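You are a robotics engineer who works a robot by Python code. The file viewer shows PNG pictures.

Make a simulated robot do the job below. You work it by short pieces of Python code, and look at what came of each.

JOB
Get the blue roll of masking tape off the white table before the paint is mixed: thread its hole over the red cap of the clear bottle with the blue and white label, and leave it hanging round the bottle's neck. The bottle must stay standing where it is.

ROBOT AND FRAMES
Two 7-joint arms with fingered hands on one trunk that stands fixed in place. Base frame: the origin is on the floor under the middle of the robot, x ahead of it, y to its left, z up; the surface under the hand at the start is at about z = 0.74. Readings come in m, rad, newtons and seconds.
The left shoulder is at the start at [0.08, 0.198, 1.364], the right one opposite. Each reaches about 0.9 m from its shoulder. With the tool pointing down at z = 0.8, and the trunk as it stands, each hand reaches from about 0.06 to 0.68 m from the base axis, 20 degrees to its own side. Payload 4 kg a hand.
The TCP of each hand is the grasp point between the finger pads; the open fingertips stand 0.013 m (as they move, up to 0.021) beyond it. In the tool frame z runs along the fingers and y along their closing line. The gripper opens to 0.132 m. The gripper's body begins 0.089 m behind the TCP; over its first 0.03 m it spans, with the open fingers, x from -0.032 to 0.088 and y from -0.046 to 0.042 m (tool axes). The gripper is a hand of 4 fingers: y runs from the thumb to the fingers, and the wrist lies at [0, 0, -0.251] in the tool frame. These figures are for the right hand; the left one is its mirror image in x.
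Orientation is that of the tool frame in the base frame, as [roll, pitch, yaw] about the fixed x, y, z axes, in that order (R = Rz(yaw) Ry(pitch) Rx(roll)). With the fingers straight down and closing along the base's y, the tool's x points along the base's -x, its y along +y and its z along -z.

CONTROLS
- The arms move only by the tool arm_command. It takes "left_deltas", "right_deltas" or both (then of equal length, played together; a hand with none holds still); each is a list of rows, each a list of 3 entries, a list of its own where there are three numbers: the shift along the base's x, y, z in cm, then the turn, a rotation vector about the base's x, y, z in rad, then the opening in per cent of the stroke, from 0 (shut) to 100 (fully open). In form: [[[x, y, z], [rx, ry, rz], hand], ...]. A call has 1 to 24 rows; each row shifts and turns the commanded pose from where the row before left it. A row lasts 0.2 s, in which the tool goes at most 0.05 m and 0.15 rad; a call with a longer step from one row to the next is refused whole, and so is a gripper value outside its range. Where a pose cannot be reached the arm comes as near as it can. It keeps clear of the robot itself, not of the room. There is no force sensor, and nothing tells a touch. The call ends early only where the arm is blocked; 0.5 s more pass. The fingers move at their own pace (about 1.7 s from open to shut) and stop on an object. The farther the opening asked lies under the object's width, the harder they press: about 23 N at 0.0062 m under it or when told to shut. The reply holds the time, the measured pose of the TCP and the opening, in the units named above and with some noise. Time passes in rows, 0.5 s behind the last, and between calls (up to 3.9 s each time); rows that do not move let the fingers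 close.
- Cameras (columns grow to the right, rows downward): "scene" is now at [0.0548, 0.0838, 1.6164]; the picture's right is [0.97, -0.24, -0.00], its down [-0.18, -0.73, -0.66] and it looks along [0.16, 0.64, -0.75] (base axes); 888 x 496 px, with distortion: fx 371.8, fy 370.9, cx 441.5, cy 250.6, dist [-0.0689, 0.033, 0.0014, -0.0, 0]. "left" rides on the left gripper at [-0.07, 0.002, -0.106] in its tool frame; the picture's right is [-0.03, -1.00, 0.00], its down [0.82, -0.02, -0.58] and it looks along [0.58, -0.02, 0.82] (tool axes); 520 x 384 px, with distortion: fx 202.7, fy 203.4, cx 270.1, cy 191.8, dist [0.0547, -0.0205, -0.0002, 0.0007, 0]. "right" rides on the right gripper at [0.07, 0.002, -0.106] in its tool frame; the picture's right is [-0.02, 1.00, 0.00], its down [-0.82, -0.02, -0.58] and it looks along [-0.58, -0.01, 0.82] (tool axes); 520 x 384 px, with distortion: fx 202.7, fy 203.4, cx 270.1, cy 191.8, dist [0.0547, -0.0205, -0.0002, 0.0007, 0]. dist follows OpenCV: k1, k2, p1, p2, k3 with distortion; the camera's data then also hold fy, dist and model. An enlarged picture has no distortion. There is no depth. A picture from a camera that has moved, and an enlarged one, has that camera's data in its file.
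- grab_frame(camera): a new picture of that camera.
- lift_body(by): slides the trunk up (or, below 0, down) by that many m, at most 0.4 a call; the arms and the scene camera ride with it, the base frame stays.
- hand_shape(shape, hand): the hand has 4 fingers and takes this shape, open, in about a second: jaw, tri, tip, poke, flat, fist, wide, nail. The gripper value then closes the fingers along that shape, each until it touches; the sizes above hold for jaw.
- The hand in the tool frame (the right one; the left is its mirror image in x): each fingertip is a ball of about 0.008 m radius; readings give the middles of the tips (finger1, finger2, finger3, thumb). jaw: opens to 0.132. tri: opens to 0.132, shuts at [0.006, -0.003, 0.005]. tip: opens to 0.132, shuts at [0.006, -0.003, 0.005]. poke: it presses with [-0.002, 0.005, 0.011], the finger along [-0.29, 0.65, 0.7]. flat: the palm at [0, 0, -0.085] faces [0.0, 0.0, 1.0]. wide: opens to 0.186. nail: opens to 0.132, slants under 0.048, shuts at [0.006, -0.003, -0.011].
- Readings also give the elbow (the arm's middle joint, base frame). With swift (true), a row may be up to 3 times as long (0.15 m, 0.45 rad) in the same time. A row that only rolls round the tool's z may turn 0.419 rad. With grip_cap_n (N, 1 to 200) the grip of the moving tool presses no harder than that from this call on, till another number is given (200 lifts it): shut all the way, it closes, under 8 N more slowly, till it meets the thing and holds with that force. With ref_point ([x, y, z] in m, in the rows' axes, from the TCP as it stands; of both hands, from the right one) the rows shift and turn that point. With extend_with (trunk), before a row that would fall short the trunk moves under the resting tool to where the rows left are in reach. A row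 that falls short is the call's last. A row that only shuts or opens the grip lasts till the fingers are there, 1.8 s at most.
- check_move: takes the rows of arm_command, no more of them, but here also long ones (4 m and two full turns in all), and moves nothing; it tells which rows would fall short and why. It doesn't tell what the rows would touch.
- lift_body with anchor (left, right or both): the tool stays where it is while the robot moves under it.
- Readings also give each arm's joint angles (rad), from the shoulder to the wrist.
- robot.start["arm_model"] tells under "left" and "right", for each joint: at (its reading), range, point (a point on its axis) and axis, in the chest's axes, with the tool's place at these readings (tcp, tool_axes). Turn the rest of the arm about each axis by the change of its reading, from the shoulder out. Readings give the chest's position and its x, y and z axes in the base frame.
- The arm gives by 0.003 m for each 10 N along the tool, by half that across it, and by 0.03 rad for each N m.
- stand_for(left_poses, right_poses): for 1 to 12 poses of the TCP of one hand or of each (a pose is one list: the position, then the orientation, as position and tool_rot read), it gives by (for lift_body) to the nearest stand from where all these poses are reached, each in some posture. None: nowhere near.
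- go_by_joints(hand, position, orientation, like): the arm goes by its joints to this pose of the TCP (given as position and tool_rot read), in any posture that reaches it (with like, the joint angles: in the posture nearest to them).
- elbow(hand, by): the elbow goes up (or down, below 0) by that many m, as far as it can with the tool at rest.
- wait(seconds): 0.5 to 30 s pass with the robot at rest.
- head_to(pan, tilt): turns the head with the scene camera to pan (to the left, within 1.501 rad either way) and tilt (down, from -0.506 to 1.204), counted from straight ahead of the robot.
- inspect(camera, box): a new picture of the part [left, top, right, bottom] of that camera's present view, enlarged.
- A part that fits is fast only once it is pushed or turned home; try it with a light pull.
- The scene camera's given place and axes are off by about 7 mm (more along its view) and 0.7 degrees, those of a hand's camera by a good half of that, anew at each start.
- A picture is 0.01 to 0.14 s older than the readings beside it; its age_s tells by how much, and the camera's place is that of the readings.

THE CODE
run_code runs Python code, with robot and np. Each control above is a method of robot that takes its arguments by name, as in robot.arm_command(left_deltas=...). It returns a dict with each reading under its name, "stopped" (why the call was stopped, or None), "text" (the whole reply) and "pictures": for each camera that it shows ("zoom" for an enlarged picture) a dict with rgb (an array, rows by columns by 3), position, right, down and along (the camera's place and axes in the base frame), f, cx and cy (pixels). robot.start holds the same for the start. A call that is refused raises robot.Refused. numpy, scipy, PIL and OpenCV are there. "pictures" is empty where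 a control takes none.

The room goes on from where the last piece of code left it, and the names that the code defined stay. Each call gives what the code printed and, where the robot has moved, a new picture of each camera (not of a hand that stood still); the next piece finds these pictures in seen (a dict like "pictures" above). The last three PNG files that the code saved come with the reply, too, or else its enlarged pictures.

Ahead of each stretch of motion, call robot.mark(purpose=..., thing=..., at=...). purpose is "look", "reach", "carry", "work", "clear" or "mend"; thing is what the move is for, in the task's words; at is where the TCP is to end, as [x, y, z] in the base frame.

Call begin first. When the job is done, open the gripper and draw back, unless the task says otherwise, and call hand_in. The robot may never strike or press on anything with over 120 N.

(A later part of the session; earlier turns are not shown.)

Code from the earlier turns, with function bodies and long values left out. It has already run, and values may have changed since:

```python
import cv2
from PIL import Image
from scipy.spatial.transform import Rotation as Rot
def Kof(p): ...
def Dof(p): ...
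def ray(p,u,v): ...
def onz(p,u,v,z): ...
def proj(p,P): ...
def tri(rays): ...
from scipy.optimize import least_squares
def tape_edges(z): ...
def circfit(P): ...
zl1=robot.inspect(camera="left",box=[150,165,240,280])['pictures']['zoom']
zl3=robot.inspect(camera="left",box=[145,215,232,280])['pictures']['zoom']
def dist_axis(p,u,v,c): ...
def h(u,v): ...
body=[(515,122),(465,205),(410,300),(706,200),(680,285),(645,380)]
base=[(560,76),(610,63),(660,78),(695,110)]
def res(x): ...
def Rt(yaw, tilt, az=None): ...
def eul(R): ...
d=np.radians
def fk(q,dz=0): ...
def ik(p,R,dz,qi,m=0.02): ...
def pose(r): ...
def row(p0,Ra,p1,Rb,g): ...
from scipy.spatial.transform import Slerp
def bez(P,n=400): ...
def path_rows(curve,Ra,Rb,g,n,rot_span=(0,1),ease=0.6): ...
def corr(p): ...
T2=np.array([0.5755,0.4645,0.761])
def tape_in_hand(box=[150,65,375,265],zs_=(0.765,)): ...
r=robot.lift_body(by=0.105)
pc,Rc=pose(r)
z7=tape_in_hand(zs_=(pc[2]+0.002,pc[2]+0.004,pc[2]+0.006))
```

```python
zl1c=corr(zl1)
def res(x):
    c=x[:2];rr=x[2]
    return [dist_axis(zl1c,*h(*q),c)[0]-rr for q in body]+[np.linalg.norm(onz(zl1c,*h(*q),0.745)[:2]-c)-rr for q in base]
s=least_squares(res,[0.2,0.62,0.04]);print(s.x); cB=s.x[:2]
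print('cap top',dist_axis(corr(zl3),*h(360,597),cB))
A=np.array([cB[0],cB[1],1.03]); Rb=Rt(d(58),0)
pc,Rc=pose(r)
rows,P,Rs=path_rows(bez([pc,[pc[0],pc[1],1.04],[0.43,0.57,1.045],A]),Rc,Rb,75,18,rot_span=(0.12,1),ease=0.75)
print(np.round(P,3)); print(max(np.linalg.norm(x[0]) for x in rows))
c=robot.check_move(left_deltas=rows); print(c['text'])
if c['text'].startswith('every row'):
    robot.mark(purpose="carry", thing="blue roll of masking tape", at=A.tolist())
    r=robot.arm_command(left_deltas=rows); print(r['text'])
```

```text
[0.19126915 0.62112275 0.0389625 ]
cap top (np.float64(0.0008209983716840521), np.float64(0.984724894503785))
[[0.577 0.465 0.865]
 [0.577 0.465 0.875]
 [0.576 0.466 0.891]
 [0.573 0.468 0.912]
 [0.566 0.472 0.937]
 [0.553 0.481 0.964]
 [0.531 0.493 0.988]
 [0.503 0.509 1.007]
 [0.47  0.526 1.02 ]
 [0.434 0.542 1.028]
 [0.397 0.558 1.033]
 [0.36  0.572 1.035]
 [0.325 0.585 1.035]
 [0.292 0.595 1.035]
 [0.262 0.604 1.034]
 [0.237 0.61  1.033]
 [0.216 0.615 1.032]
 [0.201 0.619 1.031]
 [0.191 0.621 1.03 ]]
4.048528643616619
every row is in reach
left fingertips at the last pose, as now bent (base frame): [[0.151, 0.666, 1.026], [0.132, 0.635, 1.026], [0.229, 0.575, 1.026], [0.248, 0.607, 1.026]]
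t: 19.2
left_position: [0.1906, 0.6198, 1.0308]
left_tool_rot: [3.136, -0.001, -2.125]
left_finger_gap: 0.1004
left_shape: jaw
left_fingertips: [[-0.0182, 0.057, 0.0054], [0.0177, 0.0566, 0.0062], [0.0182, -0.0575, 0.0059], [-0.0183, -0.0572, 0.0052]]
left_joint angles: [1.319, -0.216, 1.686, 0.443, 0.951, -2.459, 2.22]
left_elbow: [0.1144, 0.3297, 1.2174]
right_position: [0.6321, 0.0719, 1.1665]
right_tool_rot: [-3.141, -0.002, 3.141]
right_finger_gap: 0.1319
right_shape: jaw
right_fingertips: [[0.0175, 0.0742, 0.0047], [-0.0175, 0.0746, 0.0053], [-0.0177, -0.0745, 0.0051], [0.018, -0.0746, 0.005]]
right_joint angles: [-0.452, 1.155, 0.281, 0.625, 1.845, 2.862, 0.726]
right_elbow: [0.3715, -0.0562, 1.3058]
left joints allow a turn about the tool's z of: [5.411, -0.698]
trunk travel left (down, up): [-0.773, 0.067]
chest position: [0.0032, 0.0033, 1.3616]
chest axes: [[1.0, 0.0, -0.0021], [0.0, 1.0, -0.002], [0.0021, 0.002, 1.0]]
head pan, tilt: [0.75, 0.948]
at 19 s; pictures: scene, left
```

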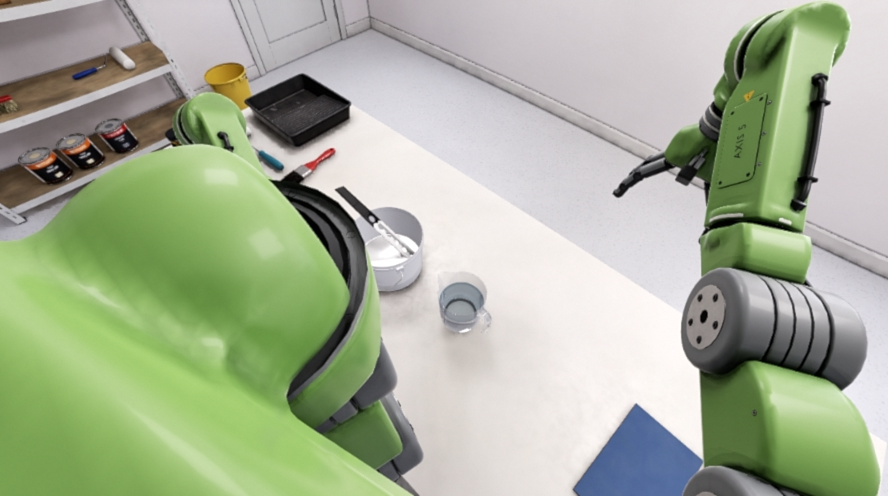

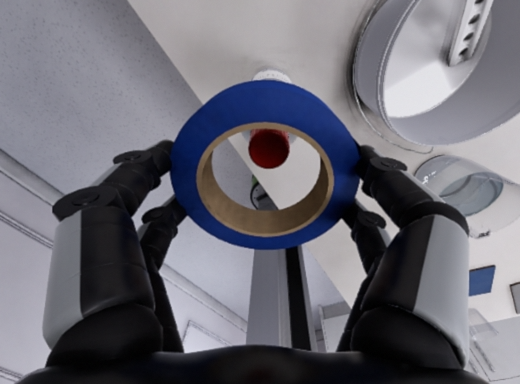

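```python
z8=robot.inspect(camera="left",box=[200,60,335,185])['pictures']['zoom']
im=z8['rgb'].copy()
z8c=corr(z8)
def ring(im,p,c,rad,z,col,n=50,sc=1):
    for a in np.linspace(0,2*np.pi,n):
        u,v=proj(p,[c[0]+rad*np.cos(a),c[1]+rad*np.sin(a),z])[0]; cv2.circle(im,(int((u+.5)*sc),int((v+.5)*sc)),1,col,-1)
im=cv2.resize(im,None,fx=2,fy=2,interpolation=cv2.INTER_CUBIC)
ring(im,z8c,cB,0.0165,0.9847,(0,255,0),sc=2); ring(im,z8c,cB,0.039,0.88,(255,255,0),sc=2); ring(im,z8c,cB,0.039,0.745,(255,0,255),sc=2)
Image.fromarray(im).save('z8.png')
pc,Rc=pose(r)
z7=tape_in_hand(zs_=(pc[2]+0.002,pc[2]+0.004))
```

```text
1.0328 [0.19007371 0.6205834 ] 0.0421 0.0001 in tool [-0.0004  0.0009 -0.002 ]
1.0348 [0.19083979 0.62175255] 0.0413 0.0001 in tool [-0.0018  0.0008 -0.004 ]
at 19 s; pictures: z8.png
```

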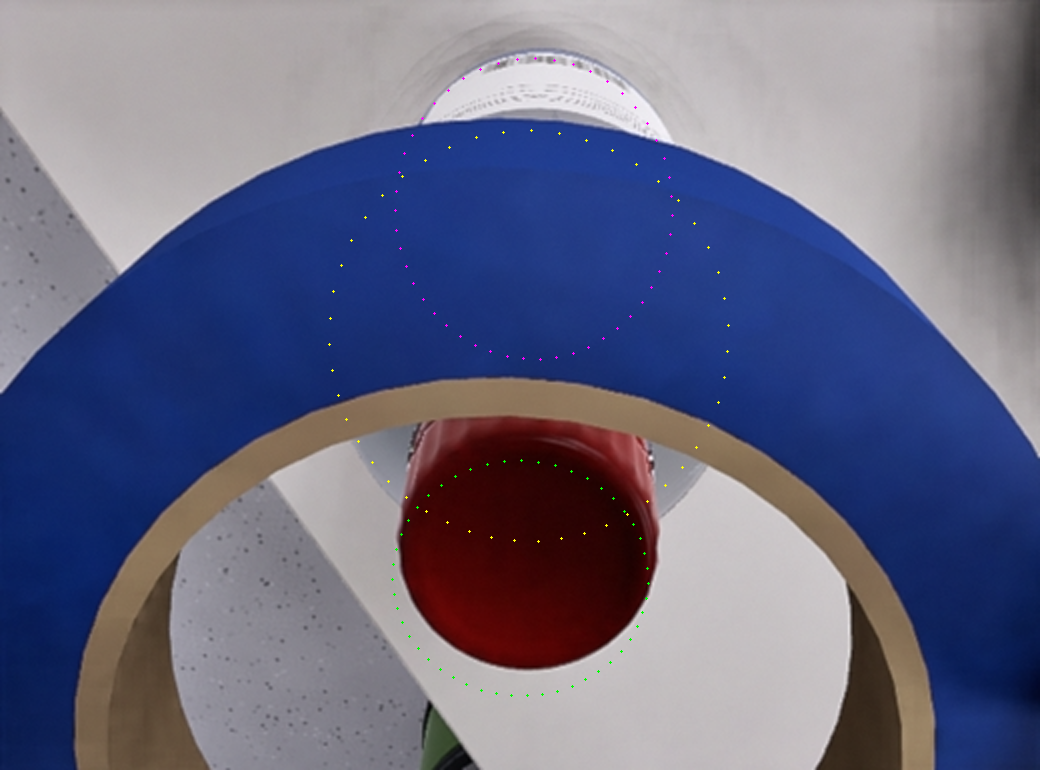

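```python
print(tri([ray(z8c,*h(529,553)),ray(corr(zl3),*h(360,595))]))
# joint fit of bottle axis/radius with both views
v2_base=[(430,117),(480,66),(545,50),(610,70),(665,130)]
def res(x):
    c=x[:2];rr=x[2];zt=x[3];rc=x[4]
    a=[dist_axis(zl1c,*h(*q),c)[0]-rr for q in body]
    a+=[np.linalg.norm(onz(z8c,*h(*q),0.76)[:2]-c)-rr for q in v2_base]
    a+=[2*(np.linalg.norm(onz(z8c,*h(*q),zt)[:2]-c)-rc) for q in [(399,560),(420,620),(470,657),(530,669),(595,653),(640,610),(658,545)]]
    a+=[2*(np.linalg.norm(onz(corr(zl3),*h(*q),zt)[:2]-c)-rc) for q in [(240,580),(275,630),(330,656),(390,664),(445,650),(475,618)]]
    return a
s=least_squares(res,[*cB,0.039,0.983,0.0165]);print(s.x,np.round(s.fun,4))
cB2=s.x[:2]
L=[(410,300),(375,380),(363,420),(368,470)];Rr=[(645,380),(625,430),(600,485),(550,530)]
for q in L+Rr: print(q,np.round(dist_axis(zl1c,*h(*q),cB2),4))
for q in [(368,5),(340,60),(325,100),(318,140),(327,220),(812,110),(790,160),(760,235),(742,265),(720,290)]:
    print('z3',q,np.round(dist_axis(corr(zl3),*h(*q),cB2),4))
```

```text
(array([0.19324231, 0.62277501, 0.98417214]), [np.float64(0.0016174366818030033), np.float64(0.001617436681803256)])
[0.1930619  0.62224488 0.03920233 0.9854964  0.01577603] [-0.0028 -0.0017 -0.0012  0.0016  0.002   0.0006 -0.0018  0.0001  0.0009
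  0.0011  0.001   0.0013 -0.0004 -0.003  -0.0039 -0.0026 -0.0006  0.0024
 -0.0004  0.0002  0.0011  0.0017  0.0014  0.0027]
(410, 300) [0.038  0.8653]
(375, 380) [0.0356 0.9   ]
(363, 420) [0.0331 0.9149]
(368, 470) [0.0256 0.9298]
(645, 380) [0.0398 0.8636]
(625, 430) [0.0387 0.8868]
(600, 485) [0.0367 0.9104]
(550, 530) [0.0272 0.9303]
z3 (368, 5) [0.0374 0.8827]
z3 (340, 60) [0.037  0.8962]
z3 (325, 100) [0.036  0.9051]
z3 (318, 140) [0.034  0.9131]
z3 (327, 220) [0.0269 0.9266]
z3 (812, 110) [0.0406 0.8714]
z3 (790, 160) [0.0396 0.8845]
z3 (760, 235) [0.0387 0.9029]
z3 (742, 265) [0.0374 0.9101]
z3 (720, 290) [0.0352 0.9163]
at 19 s; pictures: none, as the robot has not moved
```

```python
pc,Rc=pose(r)
dl=np.array([0.0024,0.001,0.930-pc[2]])
fz=np.array([0,0.08,0.25,0.46,0.66,0.82,0.93,0.98,1.0]); fx=np.array([0,0.5,1,1,1,1,1,1,1])
P=pc+np.c_[fx*dl[0],fx*dl[1],fz*dl[2]]
rows=[row(P[k],Rc,P[k+1],Rc,75) for k in range(len(fz)-1)]
c=robot.check_move(left_deltas=rows); print(c['text'])
if c['text'].startswith('every row'):
    robot.mark(purpose="carry", thing="blue roll of masking tape", at=P[-1].tolist())
    r=robot.arm_command(left_deltas=rows); print(r['text'])
    pc,Rc=pose(r)
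    z9=tape_in_hand(box=[150,65,375,320],zs_=(pc[2]+0.002,pc[2]+0.004))
    im=cv2.resize(z9['rgb'],None,fx=2,fy=2,interpolation=cv2.INTER_CUBIC)
    ring(im,corr(z9),cB2,0.0165,0.9847,(0,255,0),sc=2)
    Image.fromarray(im).save('z9.png')
```

```text
every row is in reach
left fingertips at the last pose, as now bent (base frame): [[0.153, 0.667, 0.925], [0.134, 0.636, 0.925], [0.231, 0.576, 0.925], [0.25, 0.607, 0.925]]
t: 21.1
left_position: [0.1929, 0.6218, 0.9301]
left_tool_rot: [3.136, -0.001, -2.125]
left_finger_gap: 0.1008
left_shape: jaw
left_fingertips: [[-0.0182, 0.057, 0.0054], [0.0177, 0.0566, 0.0062], [0.0182, -0.0575, 0.0059], [-0.0183, -0.0572, 0.0052]]
left_joint angles: [1.314, -0.239, 1.419, 0.56, 0.747, -2.157, 2.023]
left_elbow: [0.1134, 0.3236, 1.1659]
right_position: [0.6322, 0.0721, 1.1665]
right_tool_rot: [-3.141, -0.002, 3.141]
right_finger_gap: 0.1319
right_shape: jaw
right_fingertips: [[0.0175, 0.0742, 0.0047], [-0.0175, 0.0746, 0.0053], [-0.0177, -0.0745, 0.0051], [0.018, -0.0746, 0.005]]
right_joint angles: [-0.452, 1.155, 0.281, 0.625, 1.845, 2.864, 0.726]
right_elbow: [0.3715, -0.0562, 1.3058]
left joints allow a turn about the tool's z of: [5.585, -1.047]
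trunk travel left (down, up): [-0.771, 0.069]
chest position: [0.0034, 0.0034, 1.3616]
chest axes: [[1.0, 0.0, -0.0023], [0.0, 1.0, -0.0021], [0.0023, 0.0021, 1.0]]
head pan, tilt: [0.75, 0.948]
Traceback (most recent call last):
  File "code23", line 12, in <module>
    z9=tape_in_hand(box=[150,65,375,320],zs_=(pc[2]+0.002,pc[2]+0.004))
  File "code16", line 4, in tape_in_hand
    o,i=tape_edges(zz_); pc,Rc=pose(r)
        ~~~~~~~~~~^^^^^
  File "code3", line 12, in tape_edges
    return cs[0][:,0,:].astype(float),cs[1][:,0,:].astype(float)
                                      ~~^^^
IndexError: list index out of range
at 21 s; pictures: scene, left, 085_zoom.png
```

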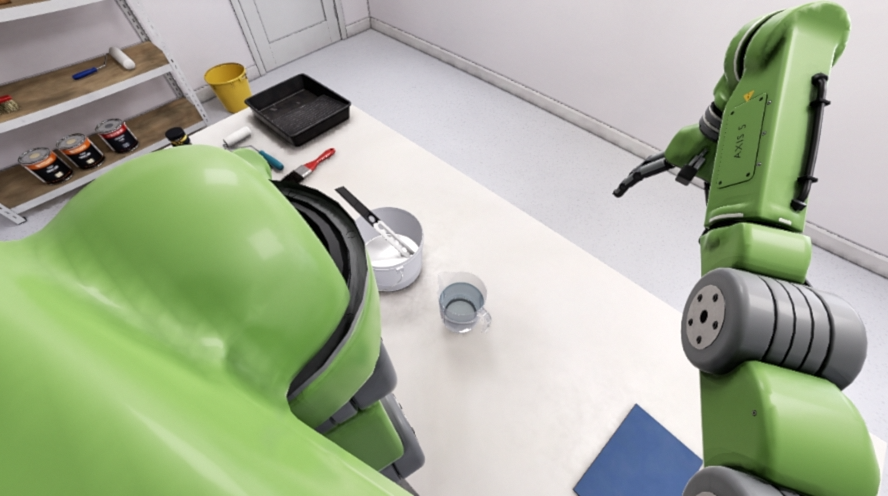

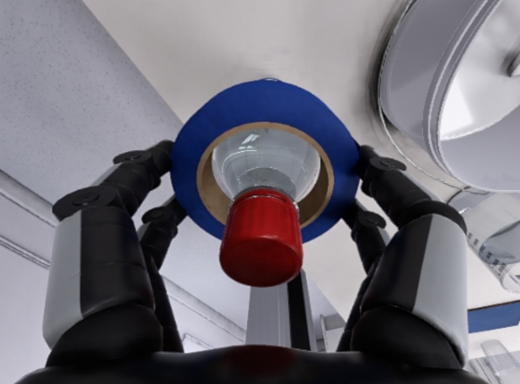

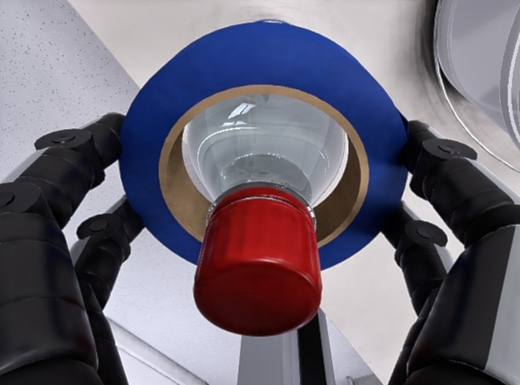

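```python
z9=robot.inspect(camera="left",box=[185,105,345,295])['pictures']['zoom']
im=cv2.resize(z9['rgb'],None,fx=2.5,fy=2.5,interpolation=cv2.INTER_CUBIC)
ring(im,corr(z9),cB2,0.0165,0.9847,(0,255,0),sc=2.5)
pc,Rc=pose(r)
ring(im,corr(z9),pc[:2],0.038,pc[2]-0.0205,(255,255,0),sc=2.5)
Image.fromarray(im).save('z9.png')
```

```text
at 21 s; pictures: z9.png
```

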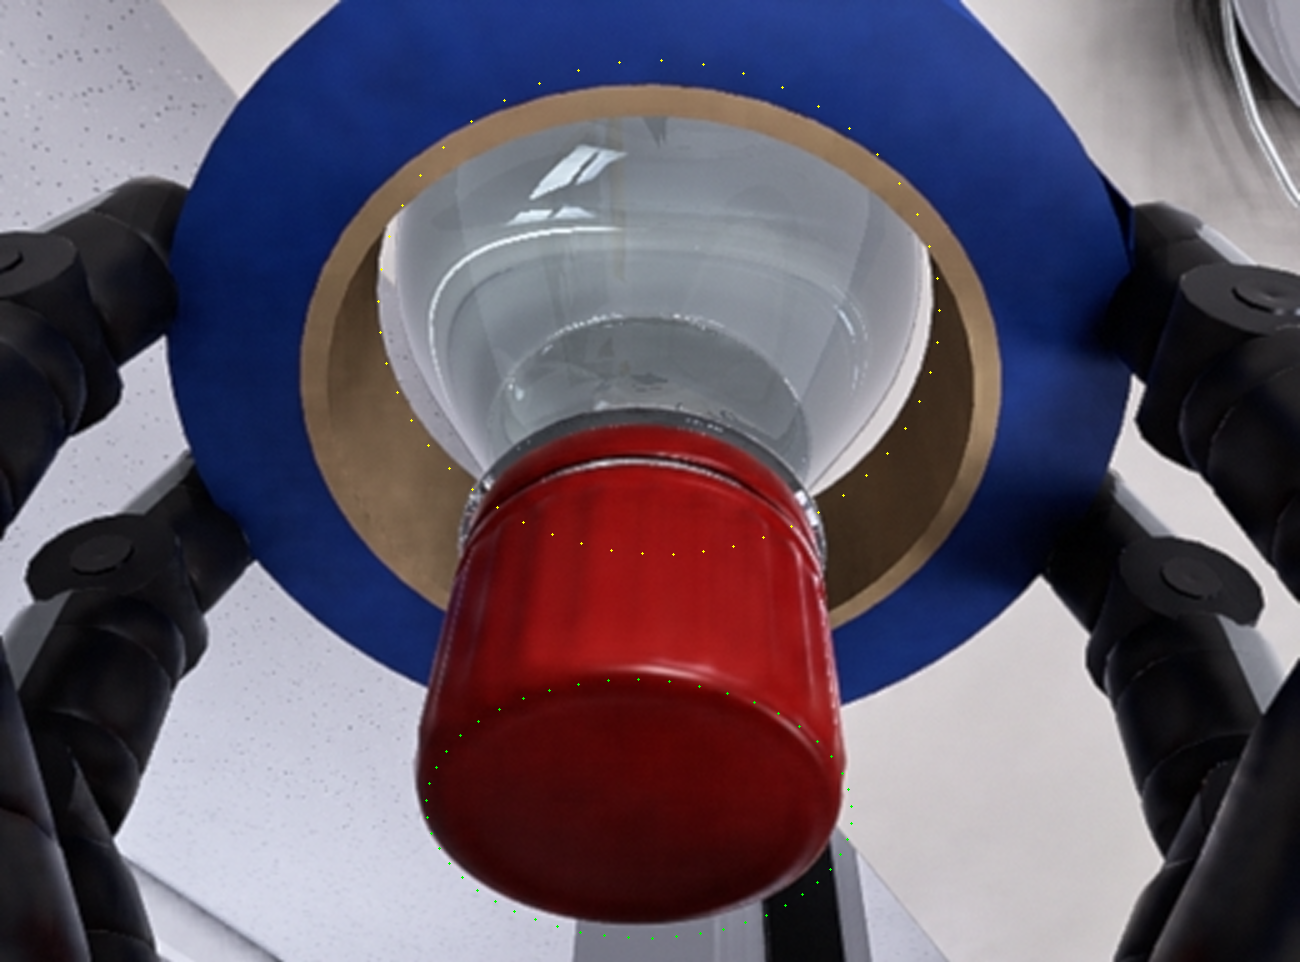

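```python
pc,Rc=pose(r)
robot.mark(purpose="carry", thing="blue roll of masking tape", at=(pc+[0,0,-0.008]).tolist())
r=robot.arm_command(left_deltas=[[[0,0,-0.5],[0,0,0],75],[[0,0,-0.3],[0,0,0],75]])
print(r['left_position'],r['left_finger_gap'],r['left_fingertips'])
pc,Rc=pose(r)
up=[1.0,2.2,3.2,3.4,2.8,1.6,0.6]
rows=[[[0,0,0],[0,0,0],100]]+[[[0,0,z],[0,0,0],100] for z in up]
c=robot.check_move(left_deltas=rows); print(c['text'])
if c['text'].startswith('every row'):
    robot.mark(purpose="clear", thing="blue roll of masking tape", at=(pc+[0,0,sum(up)/100]).tolist())
    r=robot.arm_command(left_deltas=rows); print(r['text'])
    z10=robot.inspect(camera="left",box=[190,60,350,210])['pictures']['zoom']
    Image.fromarray(z10['rgb']).resize((1040,770),Image.LANCZOS).save('z10.png')
```

```text
[0.1933, 0.6215, 0.9216] 0.1008 [[-0.0182, 0.057, 0.0054], [0.0177, 0.0566, 0.0062], [0.0182, -0.0575, 0.0059], [-0.0183, -0.0572, 0.0052]]
every row is in reach
left fingertips at the last pose, as now bent (base frame): [[0.153, 0.667, 1.065], [0.134, 0.636, 1.065], [0.231, 0.576, 1.065], [0.25, 0.607, 1.065]]
t: 25.2
left_position: [0.1922, 0.6212, 1.0706]
left_tool_rot: [3.136, 0.0, -2.125]
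left_finger_gap: 0.131
left_shape: jaw
left_fingertips: [[-0.019, 0.074, 0.006], [0.0167, 0.0735, 0.0056], [0.0181, -0.0737, 0.0047], [-0.0178, -0.0741, 0.0049]]
left_joint angles: [1.314, -0.152, 1.681, 0.492, 1.152, -2.707, 2.428]
left_elbow: [0.118, 0.3363, 1.2251]
right_position: [0.6321, 0.0721, 1.1664]
right_tool_rot: [-3.141, -0.002, 3.141]
right_finger_gap: 0.1319
right_shape: jaw
right_fingertips: [[0.0175, 0.0742, 0.0047], [-0.0175, 0.0746, 0.0053], [-0.0177, -0.0745, 0.0051], [0.018, -0.0746, 0.005]]
right_joint angles: [-0.452, 1.152, 0.295, 0.611, 1.857, 2.85, 0.738]
right_elbow: [0.3719, -0.0553, 1.3067]
left joints allow a turn about the tool's z of: [5.585, -0.524]
trunk travel left (down, up): [-0.771, 0.069]
chest position: [0.0034, 0.0033, 1.3613]
chest axes: [[1.0, 0.0, -0.0022], [0.0, 1.0, -0.002], [0.0022, 0.002, 1.0]]
head pan, tilt: [0.75, 0.948]
at 25 s; pictures: scene, left, z10.png
```

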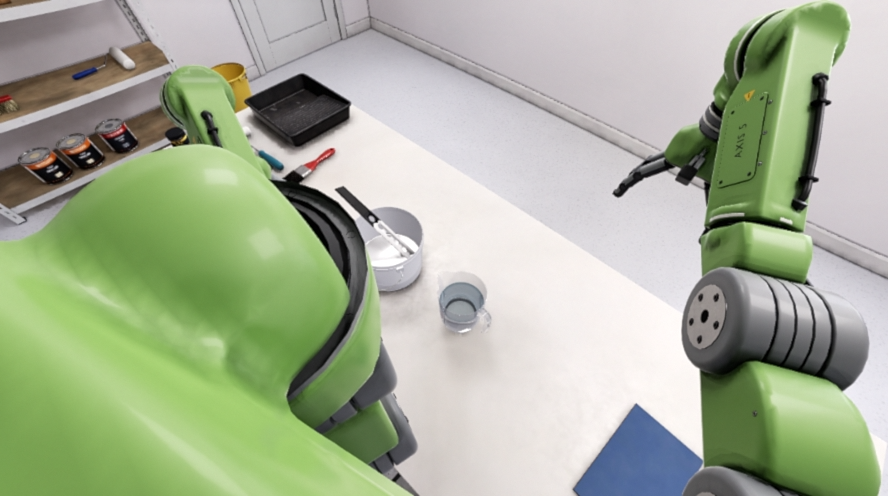

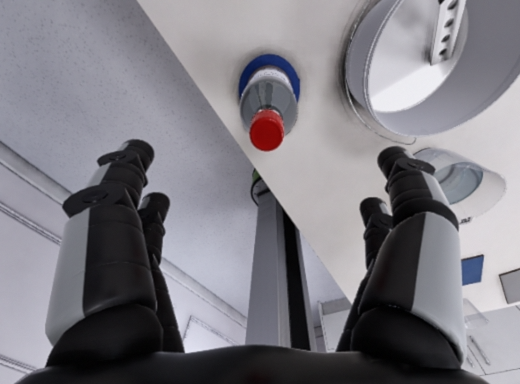

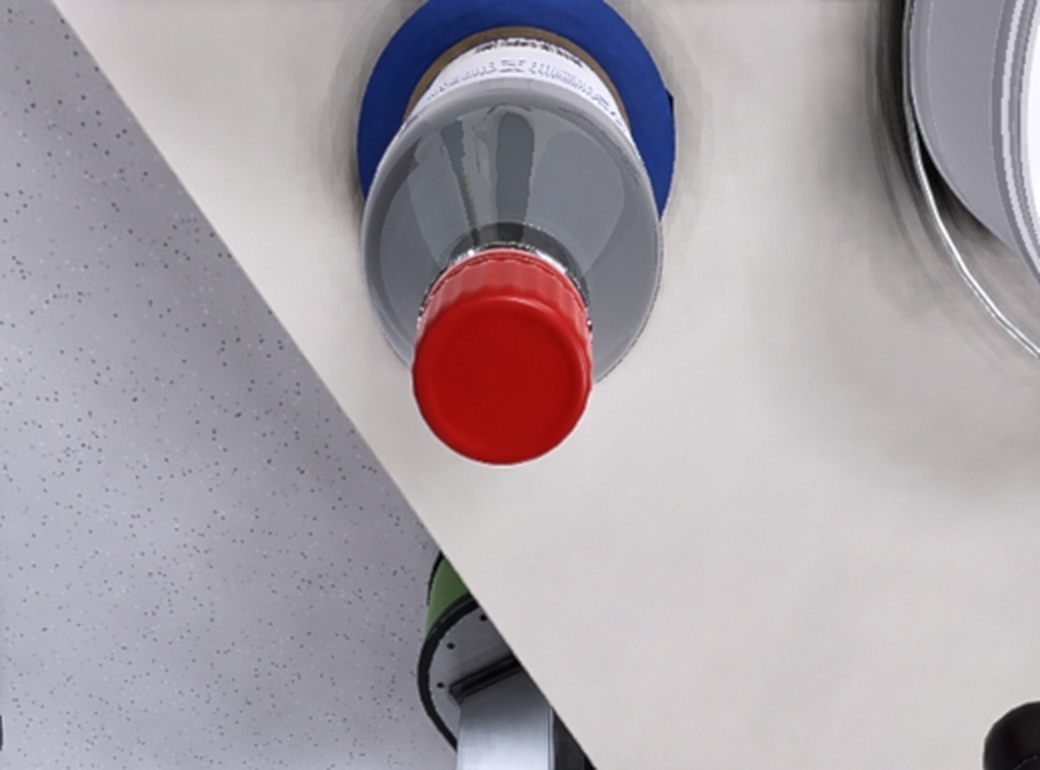

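```python
z11=robot.inspect(camera="left",box=[225,45,312,160])['pictures']['zoom']
z12=robot.inspect(camera="left",box=[228,48,312,112])['pictures']['zoom']
for n,z in (('z11',z11),('z12',z12)):
    Image.fromarray(cv2.resize(z['rgb'],None,fx=2,fy=2,interpolation=cv2.INTER_CUBIC)).save(n+'.png'); print(z['position'],z['f'])
```

```text
[0.227  0.6822 1.1775] 700.5
[0.227  0.6822 1.1775] 1267.2
at 25 s; pictures: z11.png, z12.png
```

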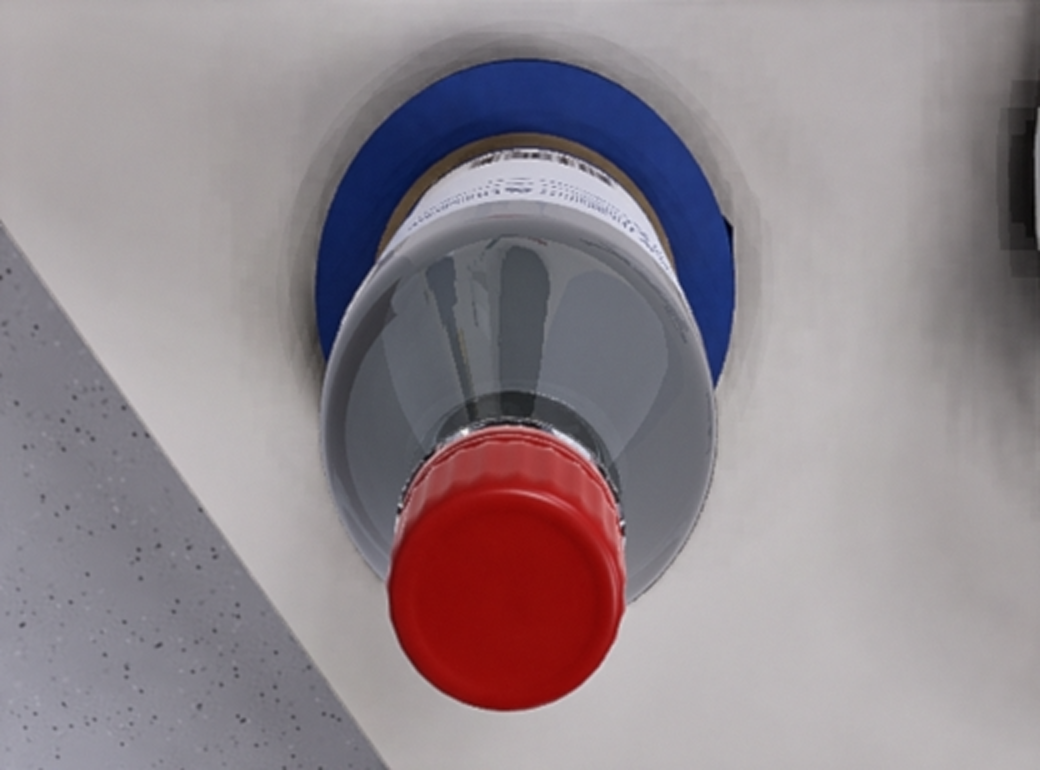

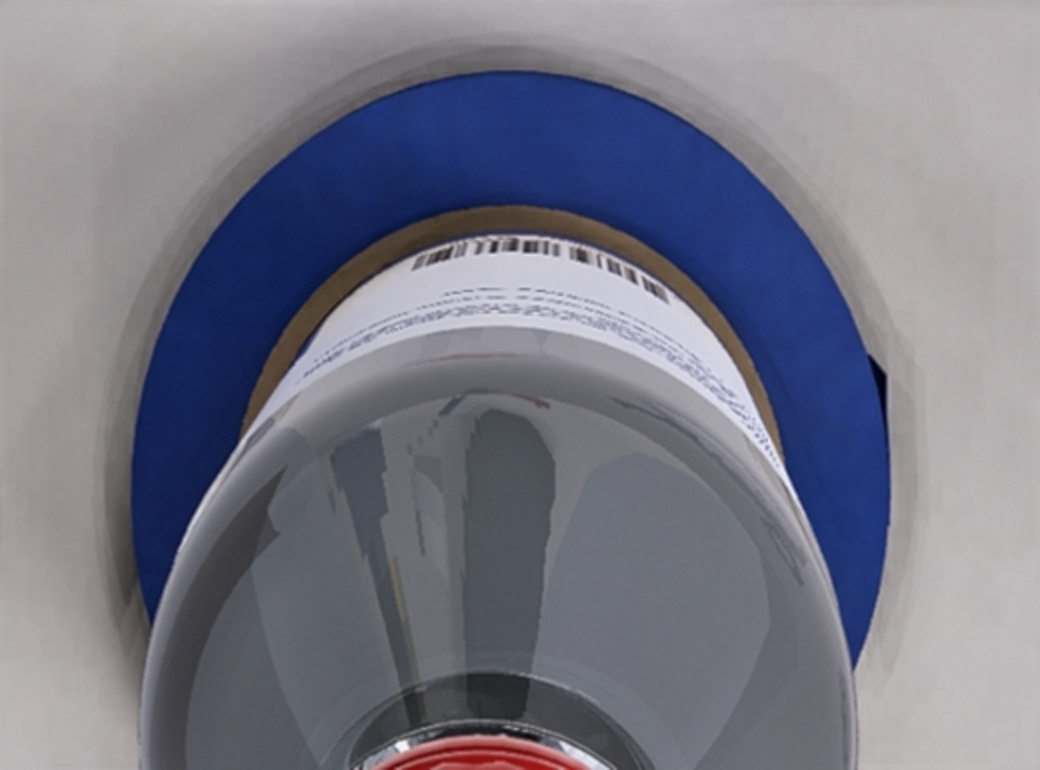

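```python
c12=corr(z12); c11=corr(z11)
outer=[(133,480),(150,370),(205,250),(290,155),(400,90),(520,70),(640,95),(750,172),(830,280),(880,410),(889,510),(875,610),(140,580)]
for zz in (0.755,0.765,0.775,0.79):
    print(zz,circfit(np.array([onz(c12,*h(*q),zz) for q in outer])))
tan=[(243,425),(280,340),(350,262),(430,219),(510,205),(600,222),(690,280),(750,360),(780,450)]
inn=[(300,355),(370,278),(440,242),(510,232),(590,246),(660,287),(720,350)]
co=circfit(np.array([onz(c12,*h(*q),0.765) for q in outer]))[0]
print([round(np.linalg.norm(onz(c12,*h(*q),0.765)[:2]-co),4) for q in tan])
print([round(np.linalg.norm(onz(c12,*h(*q),0.765)[:2]-co),4) for q in inn])
cap=[(389,590),(405,650),(450,697),(510,711),(570,692),(612,645),(627,585)]
for zz in (0.98,0.984): print('cap',circfit(np.array([onz(c11,*h(*q),zz) for q in cap])))
for q in [(375,265),(345,315),(325,380),(320,440),(335,510),(365,565),(680,285),(705,345),(718,420),(708,490),(680,550),(640,597)]:
    print(q,np.round(dist_axis(c11,*h(*q),cB2),4),np.round(dist_axis(c11,*h(*q),co),4))
```

```text
0.755 (array([0.19246955, 0.62408018]), np.float64(0.05707986872536266), np.float64(0.00036429690273331183))
0.765 (array([0.19339883, 0.62544539]), np.float64(0.055724701301374226), np.float64(0.00035564791130655637))
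0.775 (array([0.19432811, 0.6268106 ]), np.float64(0.05436953387737726), np.float64(0.00034699891987981853))
0.79 (array([0.19572203, 0.62885842]), np.float64(0.0523367827413939), np.float64(0.0003340254327396897))
[np.float64(0.041), np.float64(0.0407), np.float64(0.0405), np.float64(0.0405), np.float64(0.0406), np.float64(0.0406), np.float64(0.0405), np.float64(0.0406), np.float64(0.0406)]
[np.float64(0.0374), np.float64(0.0374), np.float64(0.0375), np.float64(0.0374), np.float64(0.0374), np.float64(0.0373), np.float64(0.0377)]
cap (array([0.19192636, 0.62344562]), np.float64(0.01696274750284336), np.float64(0.0002074328216624016))
cap (array([0.19273542, 0.62463088]), np.float64(0.016616924685857806), np.float64(0.00020320384857224464))
(375, 265) [0.0407 0.8456] [0.0378 0.8542]
(345, 315) [0.0404 0.9015] [0.0376 0.9087]
(325, 380) [0.0378 0.9401] [0.035  0.9466]
(320, 440) [0.0343 0.9622] [0.0317 0.9684]
(335, 510) [0.0284 0.9783] [0.026  0.9845]
(365, 565) [0.0221 0.9873] [0.0199 0.9937]
(680, 285) [0.0388 0.8366] [0.0385 0.855 ]
(705, 345) [0.0382 0.8986] [0.0379 0.9135]
(718, 420) [0.0352 0.9416] [0.0351 0.9539]
(708, 490) [0.0302 0.9645] [0.0303 0.9751]
(680, 550) [0.024  0.9781] [0.0244 0.9876]
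(640, 597) [0.0173 0.987 ] [0.018  0.9957]
at 25 s; pictures: none, as the robot has not moved
```

```python
cB3=np.array([0.1932,0.6250])
prof=np.array([[0.74,0.0377],[0.885,0.0377],[0.896,0.0373],[0.904,0.0366],[0.911,0.0351],[0.915,0.0336],[0.927,0.027],[0.933,0.0233],[0.9425,0.0173],[0.948,0.0142],[0.9555,0.0138],[0.956,0.0172],[0.959,0.0172],[0.9595,0.0164],[0.985,0.0164],[0.9851,0.0]])
phi=np.linspace(0,2*np.pi,72,endpoint=False)
ringpts=np.array([[0.038*np.cos(a),0.038*np.sin(a),hh] for a in phi for hh in np.linspace(-0.012,0.012,9)])
def clear(th,x,z):
    Ry=Rot.from_euler('y',th).as_matrix(); Q=ringpts@Ry.T+[x,0,z]
    return np.hypot(Q[:,0],Q[:,1])-np.interp(Q[:,2],prof[:,0],prof[:,1],right=0),Q
rest={}
for th in (0,5,10,15,20,25,28,30,32,35,40):
    best=None
    for z in np.arange(0.89,0.96,0.0005):
        xs=np.arange(-0.005,0.025,0.00025); cs=[clear(d(th),x,z)[0].min() for x in xs]
        if max(cs)>=0: best=(xs[int(np.argmax(cs))],z);break
    rest[th]=best
    out=[]
    for dzz in (0.005,0.01,0.015):
        cs=[clear(d(th),x,best[1]+dzz)[0].min() for x in xs]; out.append((round(xs[int(np.argmax(cs))],4),round(max(cs),4)))
    print(th,np.round(best,4),out)
qn=np.array(r['left_joint angles'])
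def tcp_for(pinch,R): return np.array(pinch)-R@np.array([0.018,0,0.0055])
for psi in (55,65,75,85,95):
    for be in (72,):
        R=Rt(d(psi),d(be)); q=qn.copy()
        for z in (0.95,0.85,0.755):
            q,e=ik(tcp_for([*cB3,z],R),R,-0.003,q)
            print(psi,be,z,np.round(q,2),round(e,4),np.round(fk(q)[2][[2,3,5]],2).tolist())
```

```text
0 [0.   0.89] [(np.float64(0.0), np.float64(0.0003)), (np.float64(0.0), np.float64(0.0004)), (np.float64(0.0), np.float64(0.0006))]
5 [0.001 0.898] [(np.float64(0.001), np.float64(0.0002)), (np.float64(0.0013), np.float64(0.0006)), (np.float64(0.0013), np.float64(0.0009))]
10 [0.0023 0.9065] [(np.float64(0.0028), np.float64(0.0006)), (np.float64(0.0033), np.float64(0.0013)), (np.float64(0.004), np.float64(0.0025))]
15 [0.004  0.9105] [(np.float64(0.0048), np.float64(0.001)), (np.float64(0.0058), np.float64(0.0023)), (np.float64(0.007), np.float64(0.004))]
20 [0.006 0.913] [(np.float64(0.0073), np.float64(0.0015)), (np.float64(0.0085), np.float64(0.003)), (np.float64(0.0098), np.float64(0.0047))]
25 [0.0083 0.9145] [(np.float64(0.0098), np.float64(0.0015)), (np.float64(0.011), np.float64(0.0032)), (np.float64(0.0098), np.float64(0.0024))]
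28 [0.0098 0.9155] [(np.float64(0.011), np.float64(0.0015)), (np.float64(0.0118), np.float64(0.0023)), (np.float64(0.0098), np.float64(0.0009))]
30 [0.0108 0.9165] [(np.float64(0.0118), np.float64(0.0011)), (np.float64(0.0103), np.float64(-0.0)), (np.float64(0.0103), np.float64(0.0003))]
32 [0.0118 0.9195] [(np.float64(0.0118), np.float64(0.0003)), (np.float64(0.0103), np.float64(-0.0009)), (np.float64(0.01), np.float64(-0.0007))]
35 [0.0078 0.95  ] [(np.float64(0.0073), np.float64(0.0023)), (np.float64(0.0075), np.float64(0.0055)), (np.float64(0.0078), np.float64(0.0087))]
40 [0.0088 0.955 ] [(np.float64(0.0093), np.float64(0.0033)), (np.float64(0.0098), np.float64(0.0068)), (np.float64(0.0103), np.float64(0.0105))]
55 72 0.95 [ 1.67 -0.86  0.98  1.42  1.37 -0.88  0.54] 0.0 [[0.09, 0.07, 1.26], [0.09, 0.13, 1.09], [0.06, 0.43, 1.05]]
55 72 0.85 [ 1.67 -0.7   0.86  1.1   1.66 -0.79  0.1 ] 0.0 [[0.09, 0.09, 1.24], [0.08, 0.15, 1.08], [0.06, 0.43, 0.95]]
55 72 0.755 [ 1.67 -0.41  0.58  0.82  1.99 -0.8  -0.33] 0.0 [[0.09, 0.13, 1.21], [0.08, 0.19, 1.05], [0.06, 0.43, 0.85]]
65 72 0.95 [ 1.51 -0.86  0.85  1.57  1.   -0.56  0.79] 0.0 [[0.07, 0.07, 1.26], [0.07, 0.1, 1.09], [0.09, 0.41, 1.05]]
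65 72 0.85 [ 1.51 -0.64  0.58  1.38  1.46 -0.43  0.22] 0.0 [[0.07, 0.1, 1.23], [0.08, 0.12, 1.06], [0.09, 0.41, 0.95]]
65 72 0.755 [ 1.51 -0.4   0.39  1.04  2.19 -0.47 -0.53] 0.0 [[0.08, 0.13, 1.21], [0.08, 0.17, 1.04], [0.09, 0.41, 0.85]]
75 72 0.95 [ 1.31 -0.94  0.95  1.53  0.1  -0.31  1.63] 0.0 [[0.05, 0.07, 1.27], [0.05, 0.1, 1.1], [0.13, 0.39, 1.05]]
75 72 0.85 [ 1.31 -0.83  0.94  1.11 -0.17  0.04  1.71] 0.0 [[0.05, 0.08, 1.25], [0.06, 0.13, 1.09], [0.13, 0.39, 0.95]]
75 72 0.755 [ 1.31 -0.53  0.69  0.8  -0.11  0.35  1.5 ] 0.0 [[0.06, 0.11, 1.22], [0.07, 0.17, 1.06], [0.13, 0.39, 0.85]]
85 72 0.95 [ 1.12 -0.86  0.85  1.58 -0.7  -0.55  2.61] 0.0 [[0.02, 0.08, 1.26], [0.04, 0.11, 1.09], [0.17, 0.39, 1.05]]
85 72 0.85 [ 1.12 -0.48  0.25  1.6  -1.1  -0.43  2.98] 0.0 [[0.05, 0.13, 1.22], [0.04, 0.12, 1.04], [0.17, 0.39, 0.95]]
85 72 0.755 [ 1.2  -0.16 -0.21  1.58 -1.18 -0.27  2.98] 0.0254 [[0.07, 0.17, 1.2], [0.06, 0.15, 1.03], [0.16, 0.4, 0.89]]
95 72 0.95 [ 0.96 -0.73  0.74  1.6  -0.83 -0.91  2.97] 0.0 [[0.02, 0.11, 1.24], [0.04, 0.14, 1.07], [0.21, 0.39, 1.05]]
95 72 0.85 [ 1.02 -0.2  -0.21  1.89 -0.89 -0.75  2.98] 0.0149 [[0.06, 0.17, 1.2], [0.04, 0.14, 1.03], [0.2, 0.39, 0.97]]
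95 72 0.755 [ 1.11 -0.14 -0.21  1.61 -0.98 -0.53  2.98] 0.0399 [[0.07, 0.18, 1.2], [0.06, 0.16, 1.03], [0.18, 0.41, 0.9]]
at 25 s; pictures: none, as the robot has not moved
```

```python
def boxpts(lo,hi,n=6):
    g=[np.linspace(a,b,n) for a,b in zip(lo,hi)]
    return np.array(np.meshgrid(*g)).reshape(3,-1).T
def handpts(yt=0.074):
    P=[boxpts([-0.035,-0.046,-0.25],[0.035,0.046,-0.085],9),boxpts([-0.092,-0.022,-0.128],[-0.035,0.022,-0.087])]
    rad=[np.zeros(len(P[0])),np.zeros(len(P[1]))]
    for sx in (-1,1):
        for sy in (-1,1):
            K=np.array([[0.018*sx,0.033*sy,-0.088],[0.018*sx,0.064*sy,-0.045],[0.018*sx,yt*sy,0.005]])
            L=np.r_[np.linspace(K[0],K[1],6),np.linspace(K[1],K[2],8)]
            P.append(L);rad.append(np.r_[np.full(6,0.012),np.linspace(0.012,0.008,8)])
    return np.concatenate(P),np.concatenate(rad)
HP,HR=handpts()
zs_=np.arange(0.74,0.9852,0.002); prz=np.c_[np.interp(zs_,prof[:,0],prof[:,1]),zs_]
prz=np.r_[prz,[[0.008,0.985],[0,0.985]]]
def hand_clear(p,R):
    Q=HP@R.T+p; rr=np.linalg.norm(Q[:,:2]-cB3,axis=1)
    dd=np.sqrt(((np.c_[rr,Q[:,2]][:,None]-prz[None])**2).sum(2)).min(1)
    ins=rr<np.interp(Q[:,2],prof[:,0],prof[:,1],right=0)
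    db=np.hypot(np.maximum(np.linalg.norm(Q[:,:2]-[0.41,0.553],axis=1)-0.112,0),np.maximum(Q[:,2]-0.87,0))
    return round((np.where(ins,-dd,dd)-HR).min(),3),round((Q[:,2]-HR).min()-0.7405,3),round((db-HR).min(),3)
pc,Rc=pose(r)
for psi in (25,35,45,55):
    f=np.array([np.cos(d(psi)),np.sin(d(psi)),0]); R=Rt(d(psi),d(75)); R2=Rt(d(psi),d(45))
    c0=np.r_[cB3,0]
    W=[(pc,Rc),(tcp_for(c0-0.04*f+[0,0,0.96],R),R),(tcp_for(c0-0.03*f+[0,0,0.77],R),R),(tcp_for(c0+[0,0,0.754],R),R),(tcp_for(c0+[0,0,0.93],R),R),(tcp_for(c0+0.01*f+[0,0,0.92],R2),R2),(tcp_for(c0-0.07*f+[0,0,1.02],R2),R2)]
    rows=[row(*W[i],*W[i+1],100) for i in range(len(W)-1)]
    print(psi,robot.check_move(left_deltas=rows)['text'].split('\n')[0])
    q=qn.copy()
    for p,R_ in W[1:]:
        q,e=ik(p,R_,-0.003,q); print('   ',np.round(q,2),round(e,4),hand_clear(p,R_),np.round(fk(q)[2][[2,3,5]],2).tolist())
```

```text
25 left hand would fall short: row 1, 2, 3, 4, 6 (row 1: joint 1 at its end (1 is at the shoulder); short by 0.027 m and 0.384 rad; no clear posture reaches the last pose from here; it does with the tool turned by [-0.192, 0.105, -0.14] rad about the base axes; with extend_with the robot looks for a place from which the rows are in reach)
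    [ 1.85 -0.8   1.64  0.54  1.7  -1.55  0.33] 0.0493 (np.float64(0.057), np.float64(0.212), np.float64(0.135)) [[0.11, 0.08, 1.25], [0.07, 0.23, 1.16], [-0.01, 0.51, 1.07]]
    [ 1.85 -0.15  0.7   0.43  1.81 -1.44 -0.12] 0.0405 (np.float64(0.031), np.float64(0.022), np.float64(0.085)) [[0.09, 0.17, 1.2], [0.05, 0.29, 1.07], [-0.01, 0.51, 0.87]]
    [ 1.85  0.08  0.39  0.42  1.89 -1.5  -0.2 ] 0.0134 (np.float64(0.023), np.float64(0.006), np.float64(0.058)) [[0.08, 0.21, 1.2], [0.05, 0.32, 1.06], [-0.01, 0.52, 0.85]]
    [ 1.85 -0.59  1.45  0.43  1.81 -1.59  0.23] 0.0134 (np.float64(0.034), np.float64(0.182), np.float64(0.087)) [[0.11, 0.11, 1.23], [0.06, 0.25, 1.14], [-0.01, 0.52, 1.02]]
    [ 1.66 -0.65  1.63  0.54  1.21 -1.53  0.67] 0.0 (np.float64(0.024), np.float64(0.172), np.float64(0.074)) [[0.09, 0.1, 1.23], [0.07, 0.26, 1.17], [0.05, 0.56, 1.12]]
    [ 1.85 -0.74  1.64  0.98  1.45 -2.07  1.02] 0.0073 (np.float64(0.085), np.float64(0.272), np.float64(0.196)) [[0.11, 0.09, 1.24], [0.07, 0.24, 1.16], [-0.01, 0.53, 1.22]]
35 left hand would fall short: row 1, 2, 4 (row 1: joint 1 at its end (1 is at the shoulder); short by 0.022 m and 0.297 rad; another posture of the arm reaches the last pose; with extend_with the robot looks for a place from which the rows are in reach)
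    [ 1.85 -0.86  1.23  1.15  1.63 -1.37  0.45] 0.0364 (np.float64(0.057), np.float64(0.212), np.float64(0.124)) [[0.11, 0.08, 1.26], [0.09, 0.17, 1.11], [0.01, 0.46, 1.06]]
    [ 1.85 -0.19  0.3   0.99  1.81 -1.28 -0.04] 0.0283 (np.float64(0.031), np.float64(0.022), np.float64(0.072)) [[0.09, 0.17, 1.2], [0.07, 0.22, 1.04], [0.0, 0.46, 0.87]]
    [ 1.85  0.    0.15  0.85  1.9  -1.35 -0.13] 0.0036 (np.float64(0.023), np.float64(0.006), np.float64(0.048)) [[0.08, 0.2, 1.2], [0.06, 0.26, 1.04], [-0.0, 0.49, 0.84]]
    [ 1.85 -0.38  0.49  1.48  1.71 -1.48  0.55] 0.0036 (np.float64(0.034), np.float64(0.182), np.float64(0.079)) [[0.1, 0.14, 1.21], [0.08, 0.19, 1.05], [-0.0, 0.49, 1.02]]
    [ 1.62 -0.31  0.62  1.57  1.18 -1.72  1.15] 0.0 (np.float64(0.024), np.float64(0.172), np.float64(0.067)) [[0.08, 0.15, 1.2], [0.08, 0.23, 1.06], [0.06, 0.53, 1.12]]
    [ 1.85 -0.44  0.86  1.75  1.55 -2.23  1.45] 0.0 (np.float64(0.085), np.float64(0.272), np.float64(0.185)) [[0.1, 0.13, 1.21], [0.07, 0.23, 1.07], [-0.0, 0.49, 1.22]]
45 left hand would fall short: row 1, 2 (row 1: joint 1 at its end (1 is at the shoulder); short by 0.013 m and 0.175 rad; another posture of the arm reaches the last pose; with extend_with the robot looks for a place from which the rows are in reach)
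    [ 1.85 -0.79  0.85  1.53  1.57 -1.23  0.52] 0.0177 (np.float64(0.057), np.float64(0.212), np.float64(0.113)) [[0.11, 0.08, 1.25], [0.1, 0.13, 1.08], [0.02, 0.42, 1.05]]
    [ 1.85 -0.25  0.22  1.12  1.87 -1.14 -0.1 ] 0.0106 (np.float64(0.031), np.float64(0.022), np.float64(0.06)) [[0.09, 0.16, 1.2], [0.08, 0.19, 1.03], [0.01, 0.43, 0.86]]
    [ 1.8  -0.11  0.12  1.01  1.93 -1.13 -0.18] 0.0 (np.float64(0.023), np.float64(0.006), np.float64(0.04)) [[0.08, 0.18, 1.2], [0.08, 0.22, 1.03], [0.02, 0.45, 0.84]]
    [ 1.8  -0.49  0.48  1.59  1.59 -1.22  0.51] 0.0 (np.float64(0.034), np.float64(0.182), np.float64(0.073)) [[0.1, 0.12, 1.22], [0.09, 0.16, 1.05], [0.02, 0.45, 1.02]]
    [ 1.57 -0.39  0.64  1.63  1.   -1.56  1.27] 0.0 (np.float64(0.024), np.float64(0.172), np.float64(0.061)) [[0.08, 0.13, 1.21], [0.08, 0.21, 1.06], [0.08, 0.51, 1.12]]
    [ 1.78 -0.57  0.87  1.88  1.32 -2.04  1.49] 0.0 (np.float64(0.085), np.float64(0.272), np.float64(0.175)) [[0.1, 0.11, 1.22], [0.08, 0.19, 1.07], [0.02, 0.46, 1.22]]
55 every row is in reach
    [ 1.82 -0.95  0.95  1.52  1.54 -1.02  0.43] 0.0 (np.float64(0.057), np.float64(0.212), np.float64(0.105)) [[0.11, 0.06, 1.27], [0.1, 0.1, 1.1], [0.03, 0.39, 1.05]]
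    [ 1.78 -0.47  0.51  0.97  2.   -0.94 -0.28] 0.0 (np.float64(0.031), np.float64(0.022), np.float64(0.049)) [[0.1, 0.12, 1.22], [0.09, 0.17, 1.05], [0.04, 0.4, 0.86]]
    [ 1.69 -0.34  0.47  0.84  2.1  -0.86 -0.4 ] 0.0 (np.float64(0.023), np.float64(0.006), np.float64(0.036)) [[0.09, 0.14, 1.21], [0.08, 0.2, 1.04], [0.05, 0.43, 0.84]]
    [ 1.69 -0.71  0.71  1.52  1.47 -0.87  0.44] 0.0 (np.float64(0.034), np.float64(0.182), np.float64(0.068)) [[0.09, 0.09, 1.24], [0.09, 0.12, 1.07], [0.05, 0.43, 1.02]]
    [ 1.5  -0.62  0.97  1.45  0.78 -1.33  1.36] 0.0 (np.float64(0.024), np.float64(0.172), np.float64(0.058)) [[0.07, 0.1, 1.23], [0.08, 0.19, 1.08], [0.1, 0.49, 1.12]]
    [ 1.67 -0.87  1.12  1.82  1.02 -1.73  1.48] 0.0 (np.float64(0.085), np.float64(0.272), np.float64(0.165)) [[0.09, 0.07, 1.26], [0.09, 0.15, 1.1], [0.06, 0.43, 1.22]]
at 25 s; pictures: scene
```

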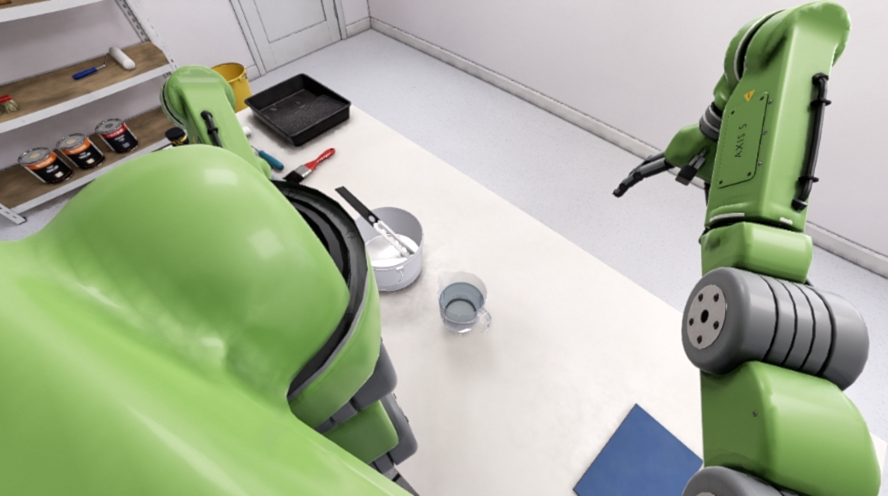

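```python
psi=d(57); f=np.array([np.cos(psi),np.sin(psi),0]); lat=np.array([-f[1],f[0],0]); c0=np.r_[cB3,0]
PIN=np.array([0.018,0,0.0055])
Rs_=Rt(psi,d(75))
pc,Rc=pose(r); Q0=pc+Rc@PIN
n=18
u=np.linspace(0,1,n+1); e=0.25*u+0.75*(0.5-0.5*np.cos(np.pi*u))
Qend=c0-0.022*f+[0,0,0.772]
cur=bez([Q0,Q0-0.03*f+[0,0,-0.06],c0-0.045*f+[0,0,0.84],Qend],n=1001)
Qs=cur[(e*1000).round().astype(int)]
w=np.clip(u/0.72,0,1); w=0.5*w+0.5*(0.5-0.5*np.cos(np.pi*w))
Rs=Slerp([0,1],Rot.from_matrix([Rc,Rs_]))(w).as_matrix()
P=np.array([tcp_for(q_,R_) for q_,R_ in zip(Qs,Rs)])
for p,R_,w_ in zip(P,Rs,w): print(np.round(p,3),round(w_*75),hand_clear(p,R_))
rows=[row(P[k],Rs[k],P[k+1],Rs[k+1],100) for k in range(n)]
print(max(np.linalg.norm(x[0]) for x in rows),max(np.linalg.norm(x[1]) for x in rows))
c=robot.check_move(left_deltas=rows); print(c['text'])
ok=min(hand_clear(p,R_)[0] for p,R_ in zip(P,Rs))>=0.02 and c['text'].startswith('every row')
if ok:
    robot.mark(purpose="mend", thing="blue roll of masking tape", at=tcp_for(c0+[0,0,0.754],Rs_).tolist())
    r=robot.arm_command(left_deltas=rows); print(r['text'])
```

```text
[0.192 0.621 1.071] 0 (np.float64(0.092), np.float64(0.317), np.float64(0.191))
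[0.191 0.619 1.068] 3 (np.float64(0.091), np.float64(0.313), np.float64(0.19))
[0.189 0.617 1.063] 8 (np.float64(0.086), np.float64(0.307), np.float64(0.186))
[0.187 0.614 1.056] 13 (np.float64(0.08), np.float64(0.298), np.float64(0.177))
[0.185 0.61  1.045] 20 (np.float64(0.073), np.float64(0.285), np.float64(0.166))
[0.182 0.606 1.03 ] 27 (np.float64(0.065), np.float64(0.269), np.float64(0.152))
[0.18  0.602 1.012] 34 (np.float64(0.058), np.float64(0.249), np.float64(0.134))
[0.177 0.599 0.99 ] 41 (np.float64(0.052), np.float64(0.226), np.float64(0.114))
[0.176 0.596 0.966] 49 (np.float64(0.051), np.float64(0.2), np.float64(0.094))
[0.174 0.594 0.94 ] 56 (np.float64(0.043), np.float64(0.173), np.float64(0.075))
[0.173 0.593 0.913] 62 (np.float64(0.037), np.float64(0.146), np.float64(0.061))
[0.173 0.594 0.887] 67 (np.float64(0.033), np.float64(0.12), np.float64(0.056))
[0.174 0.594 0.863] 72 (np.float64(0.032), np.float64(0.096), np.float64(0.05))
[0.175 0.596 0.843] 75 (np.float64(0.032), np.float64(0.075), np.float64(0.049))
[0.176 0.599 0.825] 75 (np.float64(0.031), np.float64(0.058), np.float64(0.047))
[0.178 0.601 0.812] 75 (np.float64(0.031), np.float64(0.045), np.float64(0.046))
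[0.179 0.603 0.802] 75 (np.float64(0.03), np.float64(0.035), np.float64(0.045))
[0.18  0.605 0.795] 75 (np.float64(0.029), np.float64(0.028), np.float64(0.044))
[0.181 0.606 0.791] 75 (np.float64(0.029), np.float64(0.024), np.float64(0.043))
2.6638590690543795 0.12965616961913826
every row is in reach
left fingertips at the last pose, as now bent (base frame): [[0.125, 0.656, 0.807], [0.119, 0.647, 0.772], [0.243, 0.566, 0.772], [0.248, 0.574, 0.807]]
t: 29.3
left_position: [0.181, 0.6059, 0.7914]
left_tool_rot: [3.124, 1.305, -2.164]
left_finger_gap: 0.131
left_shape: jaw
left_fingertips: [[-0.019, 0.074, 0.006], [0.0167, 0.0735, 0.0056], [0.0181, -0.0737, 0.0047], [-0.0178, -0.0741, 0.0049]]
left_joint angles: [1.735, -0.344, 0.183, 1.251, 1.937, -0.836, -0.215]
left_elbow: [0.0895, 0.1491, 1.0283]
right_position: [0.6318, 0.0719, 1.1666]
right_tool_rot: [-3.141, -0.002, 3.141]
right_finger_gap: 0.1319
right_shape: jaw
right_fingertips: [[0.0175, 0.0742, 0.0047], [-0.0175, 0.0746, 0.0053], [-0.0177, -0.0745, 0.0051], [0.018, -0.0746, 0.005]]
right_joint angles: [-0.454, 1.155, 0.29, 0.613, 1.859, 2.848, 0.74]
right_elbow: [0.3725, -0.0567, 1.3089]
left joints allow a turn about the tool's z of: [2.793, -3.316]
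trunk travel left (down, up): [-0.771, 0.069]
chest position: [0.0026, 0.0012, 1.3611]
chest axes: [[1.0, 0.0, -0.002], [0.0, 1.0, -0.0013], [0.002, 0.0013, 1.0]]
head pan, tilt: [0.75, 0.948]
at 29 s; pictures: scene, left
```

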